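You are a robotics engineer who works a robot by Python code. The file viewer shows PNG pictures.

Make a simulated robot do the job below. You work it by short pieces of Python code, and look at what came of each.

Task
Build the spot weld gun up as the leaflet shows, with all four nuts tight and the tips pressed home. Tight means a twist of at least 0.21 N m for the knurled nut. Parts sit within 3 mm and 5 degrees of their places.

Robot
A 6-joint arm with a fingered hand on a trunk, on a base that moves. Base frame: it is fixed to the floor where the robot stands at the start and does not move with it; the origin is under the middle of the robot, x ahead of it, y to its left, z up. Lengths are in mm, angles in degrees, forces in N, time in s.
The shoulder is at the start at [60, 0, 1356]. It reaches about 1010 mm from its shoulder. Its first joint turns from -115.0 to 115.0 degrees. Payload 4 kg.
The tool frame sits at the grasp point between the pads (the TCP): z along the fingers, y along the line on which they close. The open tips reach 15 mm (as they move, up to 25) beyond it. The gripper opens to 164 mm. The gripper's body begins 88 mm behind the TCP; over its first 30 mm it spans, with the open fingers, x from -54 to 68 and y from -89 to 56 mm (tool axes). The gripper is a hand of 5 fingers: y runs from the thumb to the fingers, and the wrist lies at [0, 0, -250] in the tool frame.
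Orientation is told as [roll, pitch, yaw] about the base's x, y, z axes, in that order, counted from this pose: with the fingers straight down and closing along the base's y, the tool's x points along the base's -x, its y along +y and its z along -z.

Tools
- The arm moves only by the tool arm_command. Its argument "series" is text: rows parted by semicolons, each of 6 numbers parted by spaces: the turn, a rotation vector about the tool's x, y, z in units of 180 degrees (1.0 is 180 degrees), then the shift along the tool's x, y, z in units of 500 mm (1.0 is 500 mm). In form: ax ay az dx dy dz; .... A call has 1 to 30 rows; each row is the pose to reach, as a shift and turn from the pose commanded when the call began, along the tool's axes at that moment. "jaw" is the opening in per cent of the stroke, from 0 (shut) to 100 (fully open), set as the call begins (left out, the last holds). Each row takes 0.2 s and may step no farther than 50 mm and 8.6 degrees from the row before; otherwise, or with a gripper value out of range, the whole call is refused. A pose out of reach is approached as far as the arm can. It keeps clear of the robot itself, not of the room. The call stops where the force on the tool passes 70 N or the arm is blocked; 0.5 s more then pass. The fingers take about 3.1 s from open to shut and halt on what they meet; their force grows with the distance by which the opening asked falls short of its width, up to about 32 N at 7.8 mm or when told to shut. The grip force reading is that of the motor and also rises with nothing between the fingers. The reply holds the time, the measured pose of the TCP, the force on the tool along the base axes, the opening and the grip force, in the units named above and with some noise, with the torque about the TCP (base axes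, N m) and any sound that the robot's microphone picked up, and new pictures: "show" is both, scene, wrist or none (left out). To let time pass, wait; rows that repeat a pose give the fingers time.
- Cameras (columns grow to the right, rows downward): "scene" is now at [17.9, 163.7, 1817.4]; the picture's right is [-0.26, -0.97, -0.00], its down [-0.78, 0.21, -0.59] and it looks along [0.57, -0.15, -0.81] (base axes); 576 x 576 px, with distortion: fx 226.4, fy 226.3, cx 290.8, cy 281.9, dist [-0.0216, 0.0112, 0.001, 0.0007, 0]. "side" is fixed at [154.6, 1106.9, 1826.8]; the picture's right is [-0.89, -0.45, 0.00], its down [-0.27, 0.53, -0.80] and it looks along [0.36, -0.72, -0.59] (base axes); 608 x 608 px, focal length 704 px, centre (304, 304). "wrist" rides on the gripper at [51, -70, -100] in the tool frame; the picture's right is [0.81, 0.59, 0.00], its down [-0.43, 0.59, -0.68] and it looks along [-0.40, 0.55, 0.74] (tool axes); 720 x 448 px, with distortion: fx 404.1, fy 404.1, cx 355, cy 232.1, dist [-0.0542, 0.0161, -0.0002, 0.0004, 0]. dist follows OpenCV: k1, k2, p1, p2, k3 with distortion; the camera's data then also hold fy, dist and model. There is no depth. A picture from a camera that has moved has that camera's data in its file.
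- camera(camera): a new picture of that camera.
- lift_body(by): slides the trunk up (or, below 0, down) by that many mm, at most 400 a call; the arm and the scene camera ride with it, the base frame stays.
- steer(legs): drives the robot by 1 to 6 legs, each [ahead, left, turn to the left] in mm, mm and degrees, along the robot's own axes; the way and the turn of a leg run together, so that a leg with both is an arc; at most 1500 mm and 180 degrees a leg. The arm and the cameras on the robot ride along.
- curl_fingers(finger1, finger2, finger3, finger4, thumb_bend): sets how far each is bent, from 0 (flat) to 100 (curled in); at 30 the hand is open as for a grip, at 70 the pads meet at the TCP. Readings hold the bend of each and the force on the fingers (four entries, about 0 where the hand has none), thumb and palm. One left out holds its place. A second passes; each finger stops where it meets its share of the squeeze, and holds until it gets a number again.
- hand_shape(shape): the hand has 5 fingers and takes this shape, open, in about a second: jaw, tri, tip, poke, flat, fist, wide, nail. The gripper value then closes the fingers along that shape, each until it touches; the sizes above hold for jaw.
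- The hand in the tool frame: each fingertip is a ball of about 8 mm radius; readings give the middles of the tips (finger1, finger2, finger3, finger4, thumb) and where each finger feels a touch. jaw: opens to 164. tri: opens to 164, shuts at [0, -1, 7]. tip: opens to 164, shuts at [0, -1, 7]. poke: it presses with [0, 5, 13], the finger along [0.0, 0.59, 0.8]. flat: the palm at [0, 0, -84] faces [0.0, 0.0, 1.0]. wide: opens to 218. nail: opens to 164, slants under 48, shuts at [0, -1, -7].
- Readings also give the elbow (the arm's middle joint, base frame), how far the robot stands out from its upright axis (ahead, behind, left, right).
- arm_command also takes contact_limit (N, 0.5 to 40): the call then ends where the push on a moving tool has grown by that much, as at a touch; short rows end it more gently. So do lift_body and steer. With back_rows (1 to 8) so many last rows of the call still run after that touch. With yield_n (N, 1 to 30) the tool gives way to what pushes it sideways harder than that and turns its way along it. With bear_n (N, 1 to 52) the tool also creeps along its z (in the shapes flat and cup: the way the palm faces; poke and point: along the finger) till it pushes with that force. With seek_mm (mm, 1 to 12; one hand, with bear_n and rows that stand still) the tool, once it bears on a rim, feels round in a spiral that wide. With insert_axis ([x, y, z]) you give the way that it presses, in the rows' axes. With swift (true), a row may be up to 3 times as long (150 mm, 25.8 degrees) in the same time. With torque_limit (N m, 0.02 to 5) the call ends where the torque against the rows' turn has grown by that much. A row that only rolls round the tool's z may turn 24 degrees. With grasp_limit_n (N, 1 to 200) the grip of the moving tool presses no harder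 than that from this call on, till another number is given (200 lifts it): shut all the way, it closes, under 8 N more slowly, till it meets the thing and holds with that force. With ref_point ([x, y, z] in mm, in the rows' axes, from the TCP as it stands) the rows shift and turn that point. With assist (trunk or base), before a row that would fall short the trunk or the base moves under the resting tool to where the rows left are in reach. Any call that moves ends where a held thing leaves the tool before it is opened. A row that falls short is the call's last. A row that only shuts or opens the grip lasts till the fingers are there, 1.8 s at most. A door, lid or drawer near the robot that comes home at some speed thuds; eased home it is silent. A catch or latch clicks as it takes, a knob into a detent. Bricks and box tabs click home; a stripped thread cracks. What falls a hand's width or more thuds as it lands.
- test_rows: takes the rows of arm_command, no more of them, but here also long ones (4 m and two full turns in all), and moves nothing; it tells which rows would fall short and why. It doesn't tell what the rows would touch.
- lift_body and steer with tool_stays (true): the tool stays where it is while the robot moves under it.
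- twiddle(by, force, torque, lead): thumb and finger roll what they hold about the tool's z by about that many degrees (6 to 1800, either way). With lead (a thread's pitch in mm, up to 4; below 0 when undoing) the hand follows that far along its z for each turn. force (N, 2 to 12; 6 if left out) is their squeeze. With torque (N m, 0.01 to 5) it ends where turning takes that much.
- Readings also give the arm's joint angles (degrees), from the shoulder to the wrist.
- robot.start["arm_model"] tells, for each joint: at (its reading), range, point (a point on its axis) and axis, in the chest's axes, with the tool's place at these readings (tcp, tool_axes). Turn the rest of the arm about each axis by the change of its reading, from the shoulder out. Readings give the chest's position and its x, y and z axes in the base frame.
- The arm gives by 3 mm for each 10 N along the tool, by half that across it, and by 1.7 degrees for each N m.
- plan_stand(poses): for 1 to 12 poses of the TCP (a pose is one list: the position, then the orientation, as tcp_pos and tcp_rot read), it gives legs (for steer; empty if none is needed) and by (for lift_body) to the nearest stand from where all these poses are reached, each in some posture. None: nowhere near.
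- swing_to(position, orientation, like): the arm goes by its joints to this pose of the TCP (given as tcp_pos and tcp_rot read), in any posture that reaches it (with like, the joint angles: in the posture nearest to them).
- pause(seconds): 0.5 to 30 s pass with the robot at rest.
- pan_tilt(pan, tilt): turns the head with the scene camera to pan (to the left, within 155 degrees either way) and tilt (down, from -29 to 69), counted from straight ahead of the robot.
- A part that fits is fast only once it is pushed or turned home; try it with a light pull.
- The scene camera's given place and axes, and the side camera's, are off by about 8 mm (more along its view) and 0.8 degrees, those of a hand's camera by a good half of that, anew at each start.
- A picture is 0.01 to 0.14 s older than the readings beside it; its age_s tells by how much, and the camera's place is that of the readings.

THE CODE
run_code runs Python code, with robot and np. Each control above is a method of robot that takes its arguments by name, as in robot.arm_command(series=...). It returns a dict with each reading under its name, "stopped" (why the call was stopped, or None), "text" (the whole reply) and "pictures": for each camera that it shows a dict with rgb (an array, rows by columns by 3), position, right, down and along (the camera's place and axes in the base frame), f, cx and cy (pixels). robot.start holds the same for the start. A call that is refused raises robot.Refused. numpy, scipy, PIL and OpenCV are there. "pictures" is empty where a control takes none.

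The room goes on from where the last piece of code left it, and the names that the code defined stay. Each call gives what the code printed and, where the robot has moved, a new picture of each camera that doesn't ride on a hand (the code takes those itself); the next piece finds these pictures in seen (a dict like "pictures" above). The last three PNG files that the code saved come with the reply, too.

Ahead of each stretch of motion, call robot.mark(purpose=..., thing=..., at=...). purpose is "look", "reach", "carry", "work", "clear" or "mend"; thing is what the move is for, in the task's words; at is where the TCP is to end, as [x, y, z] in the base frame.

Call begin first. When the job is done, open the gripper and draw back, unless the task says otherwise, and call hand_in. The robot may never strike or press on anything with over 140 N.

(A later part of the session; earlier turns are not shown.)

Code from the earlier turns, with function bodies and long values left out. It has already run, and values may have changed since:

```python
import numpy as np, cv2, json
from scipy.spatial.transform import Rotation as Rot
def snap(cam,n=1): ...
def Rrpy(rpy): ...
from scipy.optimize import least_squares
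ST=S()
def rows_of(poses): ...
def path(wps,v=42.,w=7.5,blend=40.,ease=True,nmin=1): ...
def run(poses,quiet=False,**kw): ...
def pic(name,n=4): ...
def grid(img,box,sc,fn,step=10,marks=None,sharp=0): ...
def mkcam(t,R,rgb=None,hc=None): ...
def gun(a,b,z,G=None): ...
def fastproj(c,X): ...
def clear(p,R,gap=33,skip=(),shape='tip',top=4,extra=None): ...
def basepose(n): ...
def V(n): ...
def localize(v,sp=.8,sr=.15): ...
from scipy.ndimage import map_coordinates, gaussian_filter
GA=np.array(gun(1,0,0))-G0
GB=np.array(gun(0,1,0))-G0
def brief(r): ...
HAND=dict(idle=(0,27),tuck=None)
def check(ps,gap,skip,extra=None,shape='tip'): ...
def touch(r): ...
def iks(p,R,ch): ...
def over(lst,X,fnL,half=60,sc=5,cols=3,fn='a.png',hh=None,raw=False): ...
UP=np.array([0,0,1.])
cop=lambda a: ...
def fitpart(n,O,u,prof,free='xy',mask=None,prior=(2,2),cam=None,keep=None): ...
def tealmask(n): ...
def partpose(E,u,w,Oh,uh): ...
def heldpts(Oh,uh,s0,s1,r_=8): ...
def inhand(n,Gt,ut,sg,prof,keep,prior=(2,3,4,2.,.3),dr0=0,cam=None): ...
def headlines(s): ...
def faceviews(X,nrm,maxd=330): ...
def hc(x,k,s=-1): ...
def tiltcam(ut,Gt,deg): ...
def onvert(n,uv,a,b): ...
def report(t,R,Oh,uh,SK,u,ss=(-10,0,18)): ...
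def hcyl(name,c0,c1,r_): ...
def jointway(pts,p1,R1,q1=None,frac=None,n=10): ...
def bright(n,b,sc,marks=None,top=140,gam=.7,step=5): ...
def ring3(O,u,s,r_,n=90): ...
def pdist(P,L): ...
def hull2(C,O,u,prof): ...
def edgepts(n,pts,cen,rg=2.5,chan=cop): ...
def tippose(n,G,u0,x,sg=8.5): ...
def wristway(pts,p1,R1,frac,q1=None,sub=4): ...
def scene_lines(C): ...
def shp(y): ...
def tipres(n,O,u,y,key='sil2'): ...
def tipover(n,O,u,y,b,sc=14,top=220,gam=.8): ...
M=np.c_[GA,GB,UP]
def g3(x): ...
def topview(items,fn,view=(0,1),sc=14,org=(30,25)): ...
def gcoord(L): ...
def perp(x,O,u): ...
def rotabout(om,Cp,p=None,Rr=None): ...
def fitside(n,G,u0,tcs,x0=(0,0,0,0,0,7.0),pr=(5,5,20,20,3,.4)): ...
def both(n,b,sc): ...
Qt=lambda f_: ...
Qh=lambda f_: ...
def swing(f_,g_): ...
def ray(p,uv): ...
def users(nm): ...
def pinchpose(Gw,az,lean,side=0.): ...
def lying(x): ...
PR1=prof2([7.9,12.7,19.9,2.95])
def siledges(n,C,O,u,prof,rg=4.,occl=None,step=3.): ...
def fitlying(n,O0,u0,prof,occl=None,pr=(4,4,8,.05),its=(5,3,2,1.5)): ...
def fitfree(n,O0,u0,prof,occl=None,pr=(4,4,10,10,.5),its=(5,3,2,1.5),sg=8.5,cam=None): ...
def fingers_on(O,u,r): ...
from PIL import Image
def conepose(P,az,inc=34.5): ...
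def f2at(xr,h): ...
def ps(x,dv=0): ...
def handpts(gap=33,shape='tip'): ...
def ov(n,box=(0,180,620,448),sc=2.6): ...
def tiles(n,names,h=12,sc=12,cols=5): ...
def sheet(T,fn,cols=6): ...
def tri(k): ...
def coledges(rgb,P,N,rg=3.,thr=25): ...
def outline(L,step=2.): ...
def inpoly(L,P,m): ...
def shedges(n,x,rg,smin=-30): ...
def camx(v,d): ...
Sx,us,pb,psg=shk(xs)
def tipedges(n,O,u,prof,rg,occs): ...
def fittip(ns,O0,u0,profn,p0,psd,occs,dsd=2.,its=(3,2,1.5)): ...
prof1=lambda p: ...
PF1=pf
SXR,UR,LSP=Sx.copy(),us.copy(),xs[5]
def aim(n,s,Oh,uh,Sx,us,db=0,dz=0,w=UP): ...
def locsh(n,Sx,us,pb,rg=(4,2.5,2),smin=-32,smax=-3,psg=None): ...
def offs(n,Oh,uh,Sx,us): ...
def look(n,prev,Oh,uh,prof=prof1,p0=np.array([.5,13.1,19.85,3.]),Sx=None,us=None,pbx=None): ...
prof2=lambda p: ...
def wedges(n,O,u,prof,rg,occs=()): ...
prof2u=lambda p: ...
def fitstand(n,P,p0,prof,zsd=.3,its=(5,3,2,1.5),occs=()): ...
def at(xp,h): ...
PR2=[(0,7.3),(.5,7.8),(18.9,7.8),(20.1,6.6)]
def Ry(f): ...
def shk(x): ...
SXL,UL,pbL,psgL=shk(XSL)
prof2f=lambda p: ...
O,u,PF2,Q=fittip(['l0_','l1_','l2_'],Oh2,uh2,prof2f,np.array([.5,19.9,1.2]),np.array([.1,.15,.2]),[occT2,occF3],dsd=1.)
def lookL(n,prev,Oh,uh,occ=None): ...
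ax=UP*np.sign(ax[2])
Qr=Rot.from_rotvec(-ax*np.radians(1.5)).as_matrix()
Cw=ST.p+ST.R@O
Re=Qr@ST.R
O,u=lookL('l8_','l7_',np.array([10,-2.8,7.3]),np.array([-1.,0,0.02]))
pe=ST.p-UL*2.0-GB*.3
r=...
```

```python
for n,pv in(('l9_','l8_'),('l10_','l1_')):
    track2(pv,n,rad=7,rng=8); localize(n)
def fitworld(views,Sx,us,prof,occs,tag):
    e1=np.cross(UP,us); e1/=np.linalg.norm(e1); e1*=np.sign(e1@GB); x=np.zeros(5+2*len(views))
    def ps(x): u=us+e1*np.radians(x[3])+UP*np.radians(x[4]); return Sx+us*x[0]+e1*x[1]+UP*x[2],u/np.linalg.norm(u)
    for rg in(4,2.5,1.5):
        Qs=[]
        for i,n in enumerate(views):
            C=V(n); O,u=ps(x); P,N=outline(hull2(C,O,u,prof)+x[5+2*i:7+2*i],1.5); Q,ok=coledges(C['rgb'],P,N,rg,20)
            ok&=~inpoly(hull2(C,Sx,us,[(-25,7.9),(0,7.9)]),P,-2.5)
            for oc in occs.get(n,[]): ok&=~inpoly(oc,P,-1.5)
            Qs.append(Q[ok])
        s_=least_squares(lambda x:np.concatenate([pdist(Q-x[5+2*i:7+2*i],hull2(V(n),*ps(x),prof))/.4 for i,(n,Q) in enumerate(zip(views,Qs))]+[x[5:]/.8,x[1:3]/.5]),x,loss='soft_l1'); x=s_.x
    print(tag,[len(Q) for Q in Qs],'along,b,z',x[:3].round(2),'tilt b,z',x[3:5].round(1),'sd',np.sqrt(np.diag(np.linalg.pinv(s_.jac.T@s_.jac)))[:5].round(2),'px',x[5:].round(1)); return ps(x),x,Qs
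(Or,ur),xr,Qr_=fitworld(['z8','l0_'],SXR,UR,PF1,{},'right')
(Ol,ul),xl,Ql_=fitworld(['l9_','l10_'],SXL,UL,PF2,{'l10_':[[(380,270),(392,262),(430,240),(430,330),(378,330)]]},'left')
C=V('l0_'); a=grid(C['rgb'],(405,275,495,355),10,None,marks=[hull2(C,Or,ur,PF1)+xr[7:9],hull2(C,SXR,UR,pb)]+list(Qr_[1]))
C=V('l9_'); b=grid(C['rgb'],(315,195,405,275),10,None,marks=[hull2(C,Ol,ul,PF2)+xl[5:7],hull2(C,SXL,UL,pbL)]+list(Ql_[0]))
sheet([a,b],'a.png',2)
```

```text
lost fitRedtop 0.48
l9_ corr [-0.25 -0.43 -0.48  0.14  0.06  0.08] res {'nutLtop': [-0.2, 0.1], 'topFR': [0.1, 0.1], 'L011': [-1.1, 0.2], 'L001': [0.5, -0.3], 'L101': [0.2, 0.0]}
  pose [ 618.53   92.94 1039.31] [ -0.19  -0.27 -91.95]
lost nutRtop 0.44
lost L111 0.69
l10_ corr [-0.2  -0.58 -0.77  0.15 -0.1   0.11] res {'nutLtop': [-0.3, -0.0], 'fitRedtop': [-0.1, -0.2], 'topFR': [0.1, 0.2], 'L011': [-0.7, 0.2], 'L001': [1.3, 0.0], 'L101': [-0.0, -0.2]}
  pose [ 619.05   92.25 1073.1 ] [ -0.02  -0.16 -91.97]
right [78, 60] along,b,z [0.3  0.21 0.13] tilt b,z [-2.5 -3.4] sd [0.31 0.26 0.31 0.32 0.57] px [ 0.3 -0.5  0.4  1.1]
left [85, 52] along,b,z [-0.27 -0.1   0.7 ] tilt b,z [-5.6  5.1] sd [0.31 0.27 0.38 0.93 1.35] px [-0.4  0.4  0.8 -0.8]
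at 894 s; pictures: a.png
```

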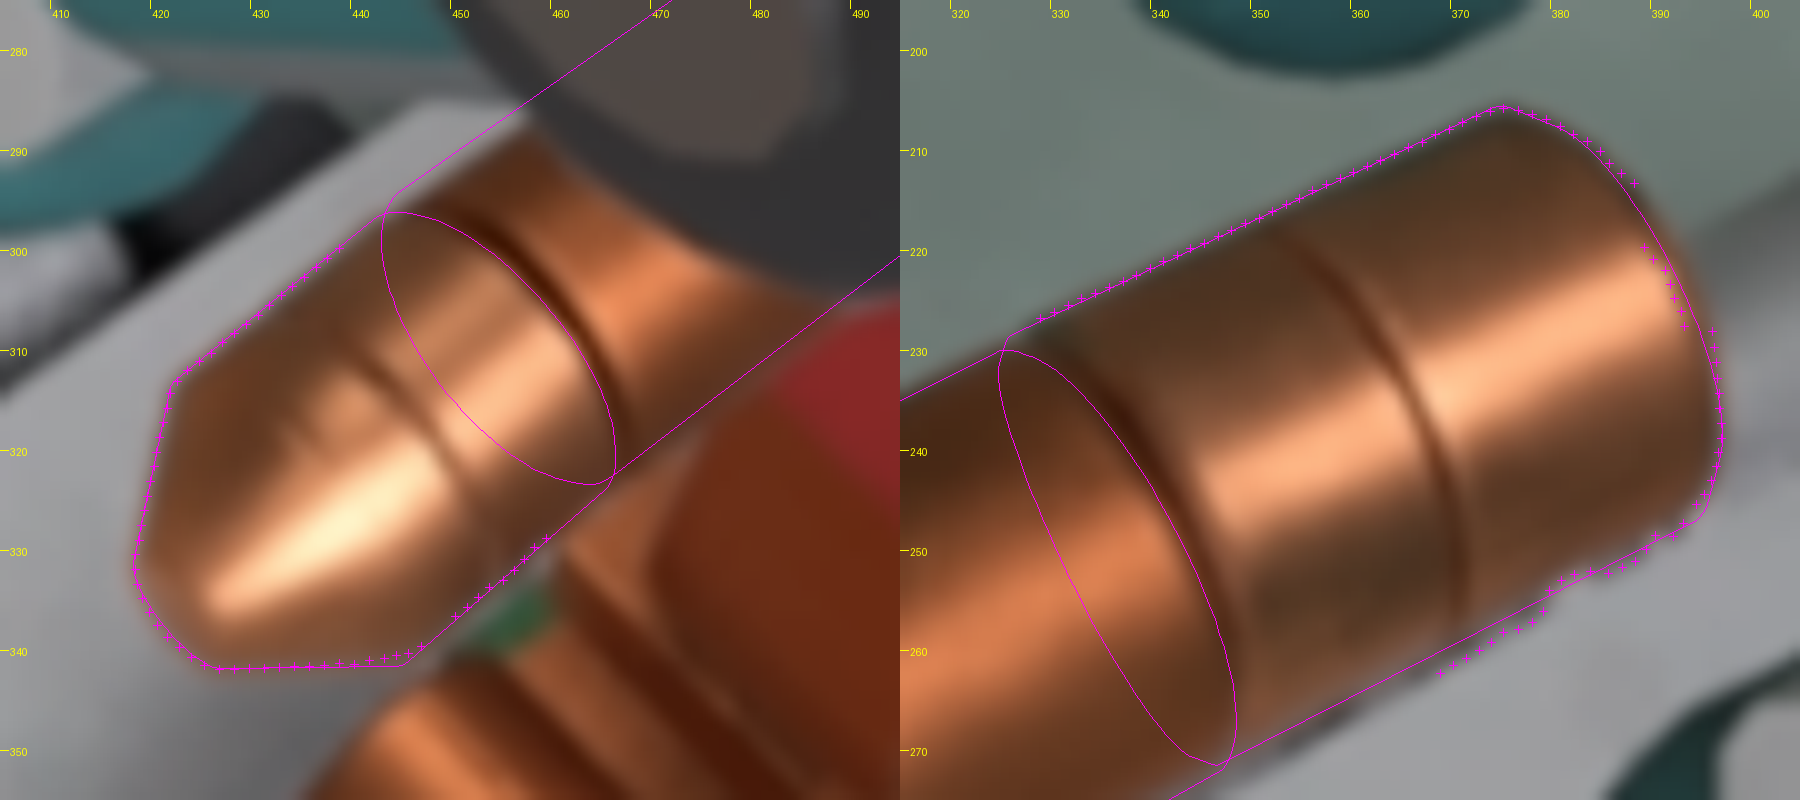

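```python
def groovepts(n,O,u,s,r_=7.7,rg=3.,span=72):
    C=V(n); v=C['position']-(O+u*s); w=v-u*(v@u); w/=np.linalg.norm(w); e=np.cross(u,w); ph=np.radians(np.arange(-span,span+1,4))
    X=O+u*s+r_*(np.cos(ph)[:,None]*w+np.sin(ph)[:,None]*e); P=fastproj(C,X); D=fastproj(C,X+u)-P; D/=np.linalg.norm(D,axis=1)[:,None]
    G=np.log(C['rgb'][...,0].astype(float)+8); q=np.arange(-rg-2.5,rg+2.51,.05); xy=P[:,None]+q[None,:,None]*D[:,None]; pr=map_coordinates(gaussian_filter(G,.4),[xy[...,1]-.5,xy[...,0]-.5],order=3)
    d=(pr[:,:-100]+pr[:,100:])/2-pr[:,50:-50]; i=d.argmax(1); ok=(d.max(1)>.05)&(i>0)&(i<d.shape[1]-1); return (P+q[50:-50][i][:,None]*D)[ok]
def ringline(C,O,u,s,r_,span=100):
    v=C['position']-(O+u*s); w=v-u*(v@u); w/=np.linalg.norm(w); e=np.cross(u,w); ph=np.radians(np.arange(-span,span+1,2)); return fastproj(C,O+u*s+r_*(np.cos(ph)[:,None]*w+np.sin(ph)[:,None]*e))
def fitgroove(n,O,u,s0=9.,r_=7.7):
    C=V(n); v=O+u*s0-C['position']; v/=np.linalg.norm(v); e1=np.cross(u,v); e1/=np.linalg.norm(e1); e2=np.cross(e1,u); x=np.array([s0,0,0.])
    def ps(x): uu=u+e1*np.radians(x[1])+e2*np.radians(x[2]); uu/=np.linalg.norm(uu); return O+u*x[0],uu,0,r_
    for rg in(5,2.5,1.5):
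        Q=groovepts(n,*ps(x),rg=rg); s_=least_squares(lambda x:pdist(Q,ringline(C,*ps(x)))/.25,x,loss='cauchy'); x=s_.x
    print(n,len(Q),'s %.2f in-plane %.1f out-of-plane %.1f'%tuple(x),'sd',np.sqrt(np.diag(np.linalg.pinv(s_.jac.T@s_.jac))).round(2),'e1',(e1@M).round(2),'e2',(e2@M).round(2),'tilt b,z',((e1*x[1]+e2*x[2])@M)[1:].round(1)); return ps(x),Q
T=[]
for n,Sx,us in(('z8',SXR,UR),('l0_',SXR,UR),('l9_',SXL,UL),('l10_',SXL,UL)):
    g,Q=fitgroove(n,Sx,us); C=V(n); c=fastproj(C,Sx+us*9)[0].astype(int)
    T.append(grid(np.clip((C['rgb']/255.)**.75*255,0,255).astype(np.uint8),(c[0]-40,c[1]-35,c[0]+40,c[1]+35),9,None,marks=[ringline(C,*g),ringline(C,Sx,us,0,7.7)]+list(Q)))
sheet(T,'a.png',2)
# reference: the same ring on tips lying level on the table
for n in('y7','ft5','ft4'):
    t_,R_=basepose(n); pf=PR1 if n[0]=='y' else PR2
    O0={'y7':t_+R_@np.array([10.08,-2.21,14.82]),'ft5':t_+R_@np.array([10.44,-4.07,16.48]),'ft4':t_+R_@np.array([-1.62,34.19,26.84])}[n]; u0=R_@{'y7':np.array([-1,-.01,-.01]),'ft5':np.array([-1,.01,0]),'ft4':np.array([-1,-.06,0])}[n]
    fitgroove(n,O0,u0/np.linalg.norm(u0))
```

```text
z8 37 s 8.85 in-plane 0.5 out-of-plane 1.1 sd [0.1  0.28 0.88] e1 [ 0.01 -0.84  0.54] e2 [ 0.   -0.54 -0.84] tilt b,z [-1.  -0.6]
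l0_ 21 s 8.16 in-plane 6.4 out-of-plane 8.7 sd [0.43 0.75 3.35] e1 [ 0.01 -0.95 -0.3 ] e2 [-0.01  0.3  -0.95] tilt b,z [ -3.5 -10.2]
l9_ 35 s 8.72 in-plane -2.4 out-of-plane 1.9 sd [0.13 0.34 1.14] e1 [-0.    0.82  0.57] e2 [ 0.    0.57 -0.82] tilt b,z [-0.9 -3. ]
l10_ 35 s 9.04 in-plane -1.2 out-of-plane 2.4 sd [0.1  0.32 0.9 ] e1 [-0.    0.89  0.46] e2 [ 0.    0.46 -0.89] tilt b,z [-0.  -2.7]
y7 34 s 8.33 in-plane -0.2 out-of-plane -1.4 sd [0.1  0.27 0.94] e1 [0.48 0.7  0.53] e2 [ 0.3   0.44 -0.85] tilt b,z [-0.7  1.1]
ft5 30 s 8.60 in-plane 1.6 out-of-plane -5.2 sd [0.19 0.64 1.69] e1 [0.81 0.29 0.51] e2 [ 0.48  0.17 -0.86] tilt b,z [-0.4  5.3]
ft4 30 s 8.98 in-plane 1.1 out-of-plane -7.3 sd [0.19 0.45 1.71] e1 [0.7  0.26 0.67] e2 [ 0.63  0.23 -0.75] tilt b,z [-1.4  6.1]
at 894 s; pictures: a.png
```

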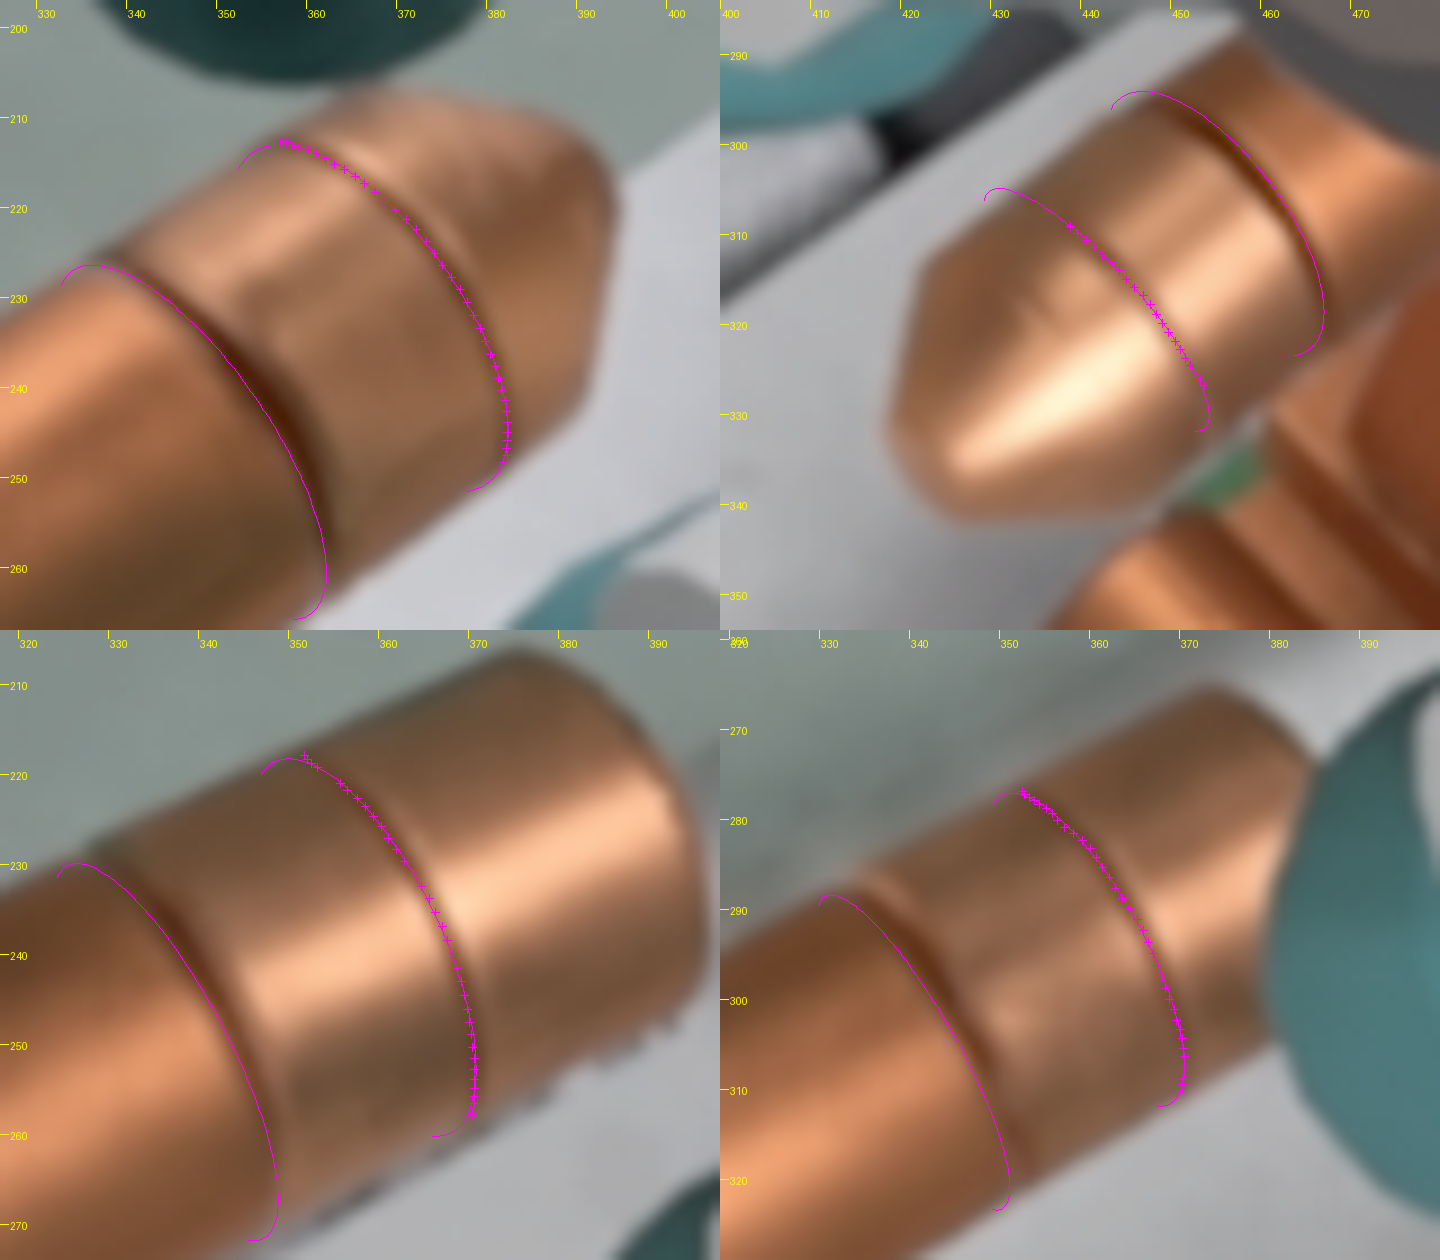

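```python
from scipy.optimize import minimize
free=np.array([(110,445),(105,330),(135,262),(330,262),(365,290),(385,335),(560,342),(640,300),(715,200),(715,445)],np.float32)
pts=np.array([SXL-UL*18,SXL+UL*20,SXR+UR*20,SXR-UR*18]); HAND['b1']=0; HAND['b4']=0
ch=np.array(ST.r['chest position']); res=[]
for yaw in(-150,-165,-180,-195,-210):
    R_=Rrpy([0,0,yaw]); best=None
    for a_ in range(-60,100,8):
        for b_ in range(-60,90,8):
            for z_ in(152,162,175):
                p_=gun(a_,b_,z_); C=mkcam(p_,R_); U=fastproj(C,pts)
                m=min(cv2.pointPolygonTest(free,(float(x),float(y)),True) for x,y in U)
                if m<24: continue
                c=(C['position']-gun(0,0,110))@M; el=np.degrees(np.arctan2(c[2],-c[1])); d=np.linalg.norm(C['position']-gun(10,0,110))
                sc=el-.25*d
                if best is None or sc>best[0]: best=(sc,el,d,a_,b_,z_,U.round())
    if best: 
        p_=gun(*best[3:6]); print(yaw,np.round(best[1:6],0),best[6].tolist(),clear(p_,R_,36,(),'tipf',1),iks(p_,R_,ch)[1].round())
```

```text
-210 [112. 155.  -4. -20. 152.] [[506.0, 410.0], [401.0, 361.0], [314.0, 325.0], [236.0, 286.0]] [(19.6, 'tipL', 'th')] [-35.  -5.   0. 136.   0.  49. 155.]
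at 894 s; pictures: none, as the robot has not moved
```

```python
free=np.array([(110,445),(105,330),(135,240),(200,215),(230,160),(520,160),(520,445)],np.float32)
for yaw in(-165,-180,-195,-210):
    R_=Rrpy([0,0,yaw]); best=None
    for a_ in range(-60,100,8):
        for b_ in range(-60,100,8):
            for z_ in(160,170):
                p_=gun(a_,b_,z_); C=mkcam(p_,R_); U=fastproj(C,pts)
                m=min(cv2.pointPolygonTest(free,(float(x),float(y)),True) for x,y in U)
                if m<22: continue
                c=(C['position']-gun(0,0,110))@M; el=np.degrees(np.arctan2(c[2],-c[1])); d=np.linalg.norm(C['position']-gun(10,0,110))
                sc=el-.3*d
                if best is None or sc>best[0]: best=(sc,el,d,a_,b_,z_,U.round())
    if best: 
        p_=gun(*best[3:6]); print(yaw,np.round(best[1:6],0),best[6].tolist(),clear(p_,R_,164,(),'tipf',1),iks(p_,R_,ch)[1].round())
```

```text
-165 [112. 183.  12.  36. 160.] [[494.0, 385.0], [448.0, 300.0], [412.0, 239.0], [385.0, 187.0]] [(19.7, 'aRhead', 'f3')] [-32.   3.   0. 126.   0.  51. 107.]
-180 [116. 184.  12.  28. 160.] [[491.0, 359.0], [428.0, 289.0], [378.0, 237.0], [338.0, 191.0]] [(21.3, 'aLhead', 'th')] [-33.   2.   0. 127.   0.  51. 123.]
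-195 [124. 194.  20.  36. 160.] [[489.0, 301.0], [417.0, 254.0], [358.0, 218.0], [307.0, 183.0]] [(34.0, 'shankR', 'f3')] [-33.   3.   0. 125.   0.  51. 138.]
-210 [127. 193.  12.  36. 160.] [[496.0, 280.0], [417.0, 249.0], [348.0, 226.0], [284.0, 201.0]] [(37.1, 'aRhead', 'f2')] [-32.   3.   0. 126.   0.  51. 152.]
at 894 s; pictures: none, as the robot has not moved
```

```python
pV=gun(16,32,165); RV=Rrpy([0,0,-200.])
ps_=path([(gun(30,10,178),Rrpy([0,0,-112.])),(gun(22,24,176),Rrpy([0,0,-160.])),(pV,RV)],blend=40)
check(ps_,100,(),shape='tipf'); check(ps_[5:],164,(),shape='tipf')
robot.mark(purpose='look',thing='tips',at=[float(v) for v in pV])
r=run(ps_,quiet=True,jaw=100); brief(r)
pic('e0_',12); Image.fromarray(V('e0_')['rgb']).resize((1440,896),Image.LANCZOS).save('a.png')
```

```text
16 rows [(31.9, 'aLhead', 'th', 12), (32.3, 'tipR', 'f3', 15), (32.4, 'shankR', 'f3', 15), (36.1, 'aRhead', 'f4', 0), (39.9, 'shankL', 'th', 11)] | ik True min [-37.  -0.   0. 126.  -0.  51.  43.] max [-33.   2.   0. 128.   0.  54. 143.]
11 rows [(32.2, 'aLhead', 'th', 7), (33.3, 'aRhead', 'f3', 7), (39.0, 'shankR', 'f3', 6), (43.9, 'tipR', 'f3', 9), (52.2, 'shankL', 'th', 4)] | ik True min [-35.  -0.   0. 126.   0.  52.  77.] max [-33.   2.   0. 126.   0.  54. 143.]
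t 897.1 | stop None | pos [646.6, 75.8, 1087.0] rot [-0.2, 0.0, 160.1] j6 143.0 | F [-0.4, -1.0, 0.6] T [0.03, 0.0, 0.02] | gap 164.0 bend [0.0, 30.0, 30.0, 0.0, 30.0] ff [0.0, 0.0, 0.1, 0.0, 0.0, 0.0] |
at 897 s; pictures: scene, side, a.png
```

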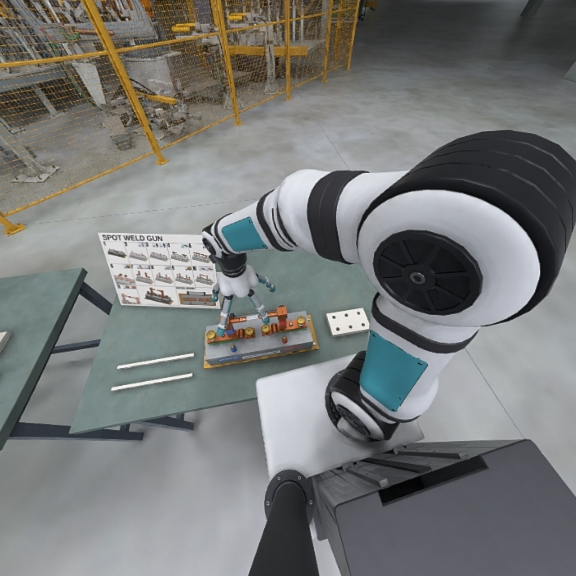

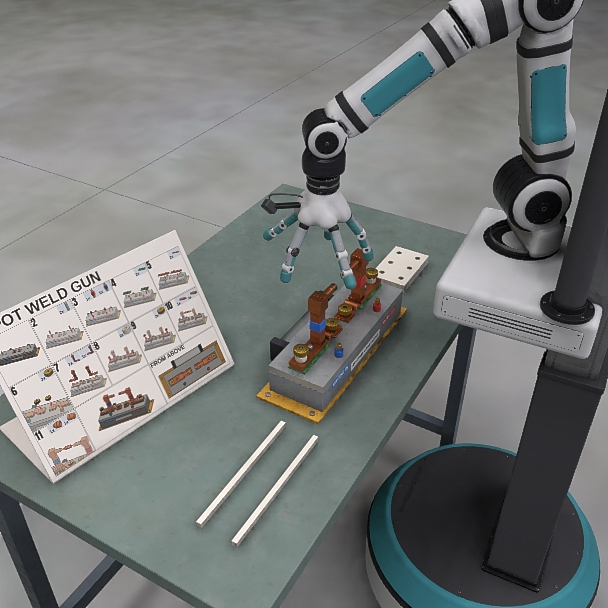

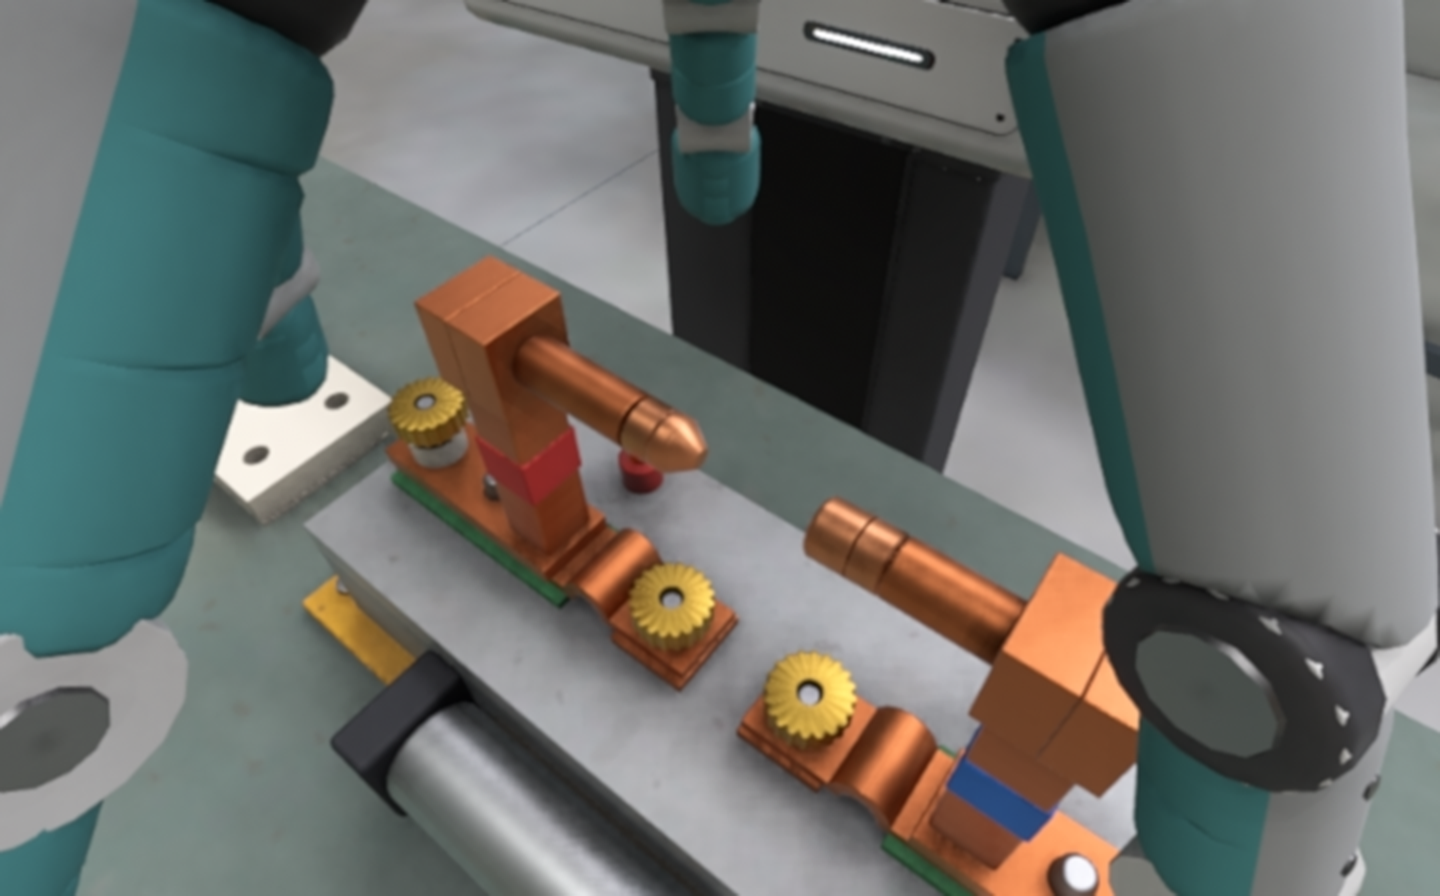

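```python
def sidefit(n,Sx,us,s0,s1,sides=(1,-1),occs=(),r_=7.83):
    "in-picture angle of a cylinder's straight sides against the axis us"
    C=V(n); v=Sx+us*(s0+s1)/2-C['position']; v/=np.linalg.norm(v); e1=np.cross(us,v); e1/=np.linalg.norm(e1); out=[]; allQ=[]
    for sg in sides:
        off=0.; ang=0.
        for rg in(4,2,1.5):
            ss=np.linspace(s0,s1,int((s1-s0)*3)); sm=(s0+s1)/2
            vv=C['position']-Sx; w=vv-us*(vv@us); d=np.linalg.norm(w); w/=d; c=r_/d; e=c*w+sg*np.sqrt(1-c*c)*e1
            X=Sx+us*ss[:,None]+e*r_+sg*e1*(off+ang*(ss-sm))[:,None]; P=fastproj(C,X); N=fastproj(C,X+sg*e1)-P; T_=np.gradient(P,axis=0); T_/=np.linalg.norm(T_,axis=1)[:,None]; N-=T_*(N*T_).sum(1)[:,None]; k=np.linalg.norm(N,axis=1); N/=k[:,None]
            Q,ok=coledges(C['rgb'],P,N,rg,15)
            for oc in occs: ok&=~inpoly(oc,P,-1.5)
            dd=((Q-P)*N).sum(1)/k
            if ok.sum()<6: break
            s_=least_squares(lambda x:(dd[ok]-x[0]-x[1]*(ss[ok]-sm))/.06,[0,0],loss='cauchy'); off+=s_.x[0]; ang+=s_.x[1]
        else: out.append((sg*np.degrees(ang),sg*off,int(ok.sum()),np.median(np.abs(s_.fun))*.06)); allQ+=list(Q[ok])
    return (e1@M)[1:],out,allQ
picks_e={'nutRtop':(335.9,299.4),'nutLtop':(404.8,346.3)}
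T=[]
for n,Sx,us,L,sh in(('e0_',SXR,GA,12.3,-33),('z8',SXR,GA,12.3,-33),('z9',SXR,GA,12.3,-33),('l0_',SXR,GA,12.3,-8),('e0_',SXL,-GA,18.2,-22),('l9_',SXL,-GA,18.2,-22),('l10_',SXL,-GA,18.2,-22)):
    e1,o1,Q1=sidefit(n,Sx,us,1.5,L); _,o2,Q2=sidefit(n,Sx,us,sh,-1.5)
    print(n,'R' if us@GA>0 else 'L','e1(b,z)',e1.round(2),'tip',np.round(o1,2).tolist(),'shank',np.round(o2,2).tolist())
    C=V(n); c=fastproj(C,Sx)[0].astype(int); T.append(grid(np.clip((C['rgb']/255.)**.8*255,0,255).astype(np.uint8),(c[0]-55,c[1]-42,c[0]+55,c[1]+42),5,None,marks=Q1[::2]+Q2[::2]))
sheet(T,'a.png',3)
C=V('e0_'); sheet([grid(C['rgb'],(290,175,365,245),12,None),grid(C['rgb'],(395,240,470,310),12,None)],'b.png',2)
```

```text
e0_ R e1(b,z) [-0.84  0.54] tip [[2.96, -0.5, 30.0, 0.04], [11.7, -0.92, 8.0, 0.19]] shank [[-0.82, -0.1, 85.0, 0.05], [-0.76, 1.68, 57.0, 0.0]]
z8 R e1(b,z) [-0.84  0.53] tip [[-0.23, -0.04, 30.0, 0.03], [-0.08, -0.07, 32.0, 0.03]] shank [[-0.51, 0.17, 94.0, 0.03], [-0.72, 0.2, 94.0, 0.0]]
z9 R e1(b,z) [-0.9   0.44] tip [[0.15, 0.49, 32.0, 0.04], [0.96, 0.54, 19.0, 0.03]] shank [[-0.64, 0.69, 94.0, 0.03], [-0.67, 0.73, 94.0, 0.0]]
l0_ R e1(b,z) [-0.96 -0.3 ] tip [[1.98, 0.5, 23.0, 0.04], [3.02, 0.66, 32.0, 0.0]] shank [[-11.19, 0.21, 10.0, 0.03], [-1.35, 0.7, 19.0, 0.04]]
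e0_ L e1(b,z) [ 0.84 -0.55] tip [[0.94, -0.74, 50.0, 0.0], [1.15, 0.88, 50.0, 0.0]] shank [[-0.4, -0.83, 61.0, 0.0], [-0.38, 0.8, 61.0, 0.0]]
l9_ L e1(b,z) [0.82 0.57] tip [[-1.79, 0.06, 50.0, 0.0], [0.45, -0.74, 45.0, 0.03]] shank [[-0.23, 0.25, 61.0, 0.0], [-0.17, 0.2, 50.0, 0.03]]
l10_ L e1(b,z) [0.89 0.46] tip [[-1.88, -0.08, 48.0, 0.03], [-1.26, -0.08, 40.0, 0.0]] shank [[-0.24, 0.12, 61.0, 0.0], [-0.17, 0.17, 61.0, 0.0]]
at 897 s; pictures: a.png, b.png
```

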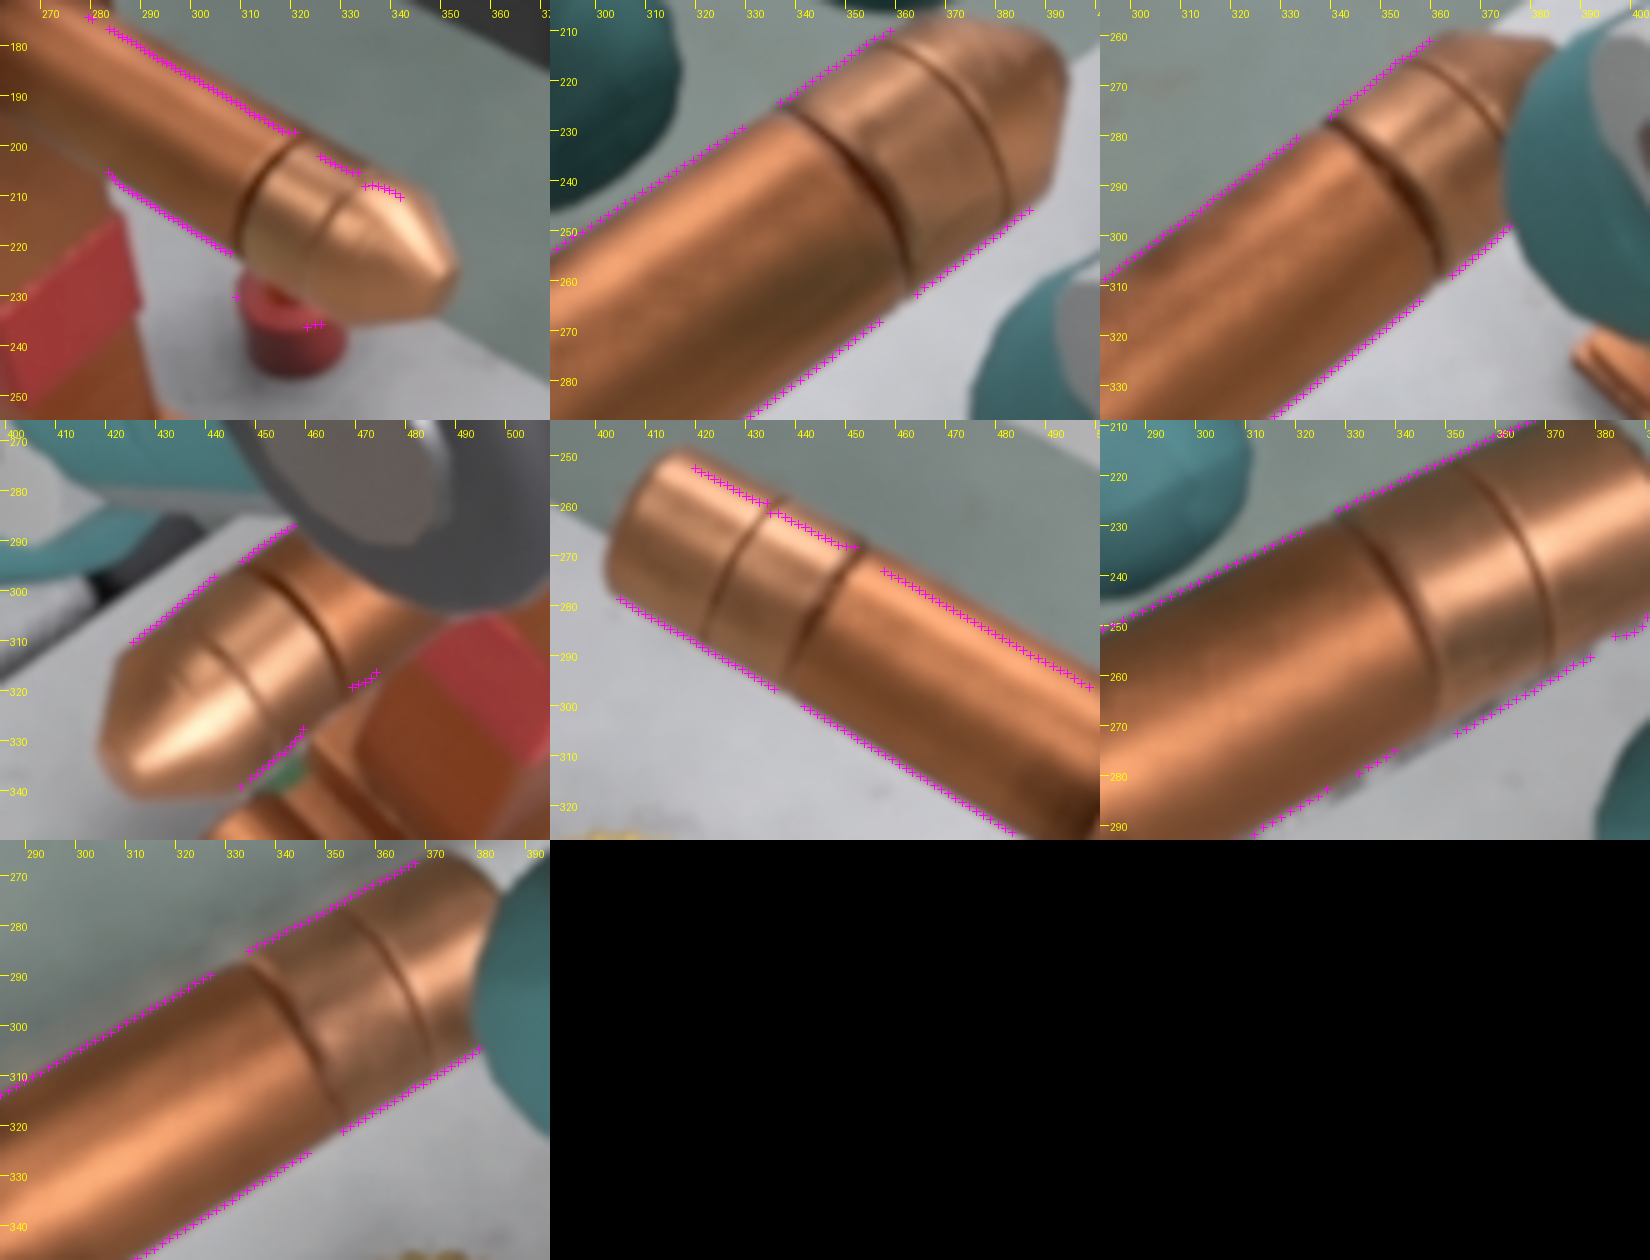

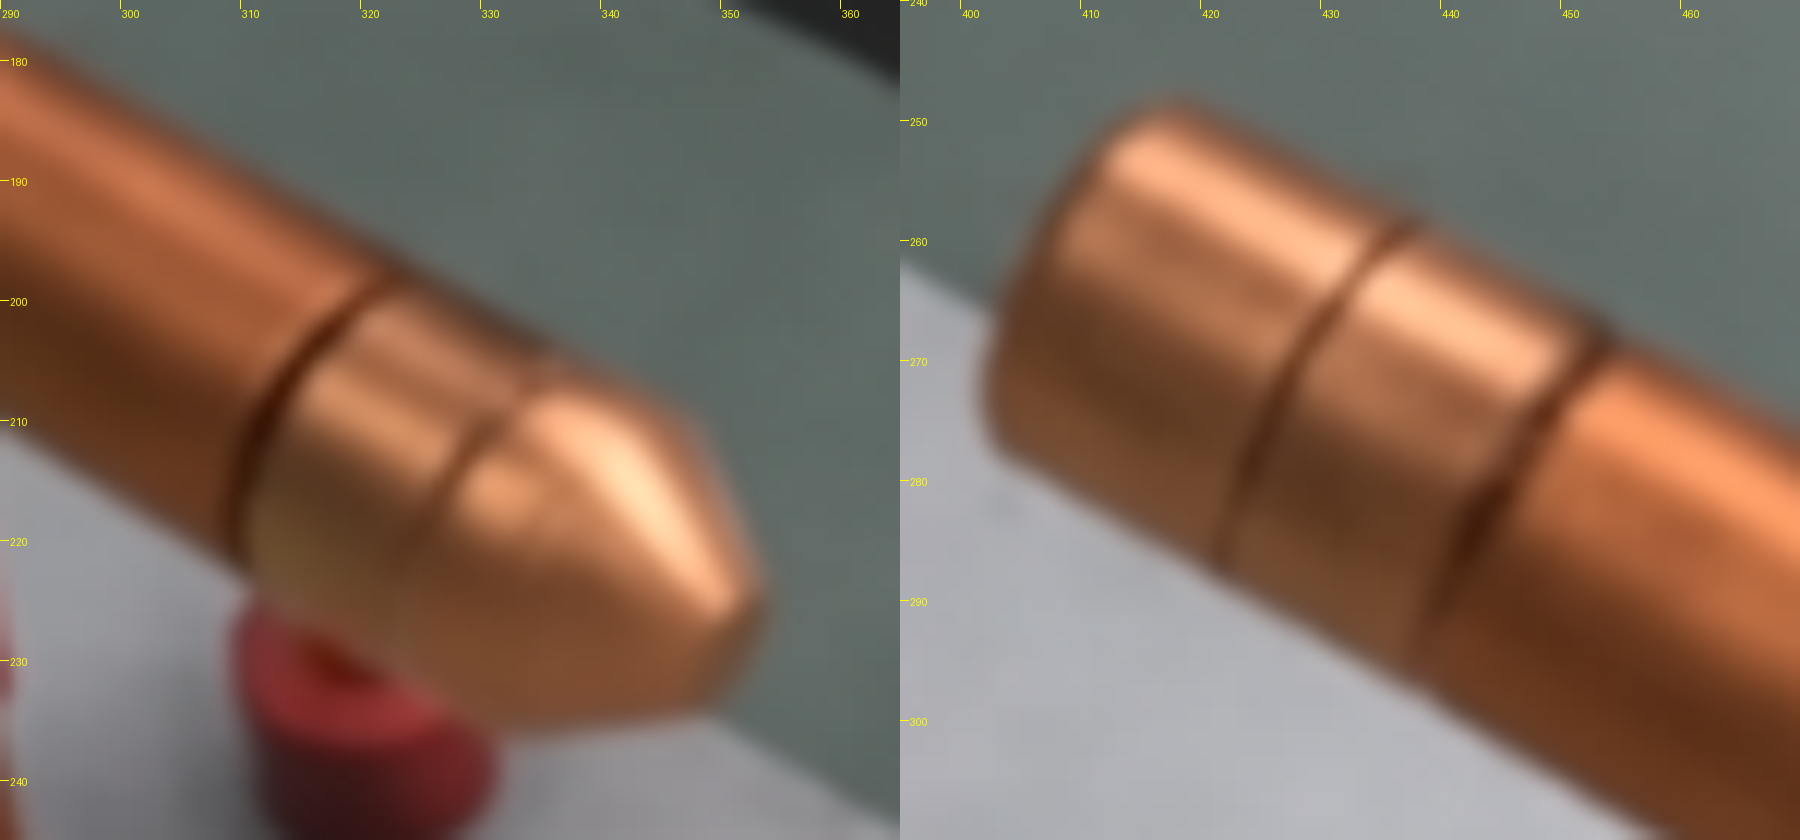

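```python
pE=ST.p+UP*110+GB*45
print(robot.test_rows(series=rows_of(path([(pE,ST.R)])))['text'][:200])
robot.mark(purpose='clear',thing='spot weld gun',at=[float(v) for v in pE])
r=run(path([(ST.p+UP*45+GB*8,ST.R),(pE,ST.R)],v=32),quiet=True); brief(r)
pic('e1_',10); Image.fromarray(V('e1_')['rgb']).resize((1440,896),Image.LANCZOS).save('a.png')
sp=snap('side',6); Image.fromarray(sp['rgb']).crop((0,200,450,560)).resize((1575,1260),Image.LANCZOS).save('b.png')
sc_=snap('scene',6); Image.fromarray(sc_['rgb']).crop((85,220,385,400)).resize((1650,990),Image.LANCZOS).save('c.png')
```

```text
every row is in reach
fingertips at the last pose, as now bent (base frame): [[810.0, 69.0, 1210.0], [717.0, -14.0, 1191.0], [617.0, 21.0, 1191.0], [599.0, 143.0, 1207.0], [722.0, 157.0, 1192.0]]
t 898.5 | stop None | pos [690.6, 73.3, 1197.9] rot [-0.2, 0.0, 160.2] j6 139.3 | F [0.3, -0.4, 0.3] T [0.01, 0.0, 0.0] | gap 164.0 bend [0.0, 30.0, 30.0, 0.0, 30.0] ff [0.0, 0.1, 0.0, 0.1, 0.0, 0.0] |
at 899 s; pictures: scene, side, a.png, b.png, c.png
```

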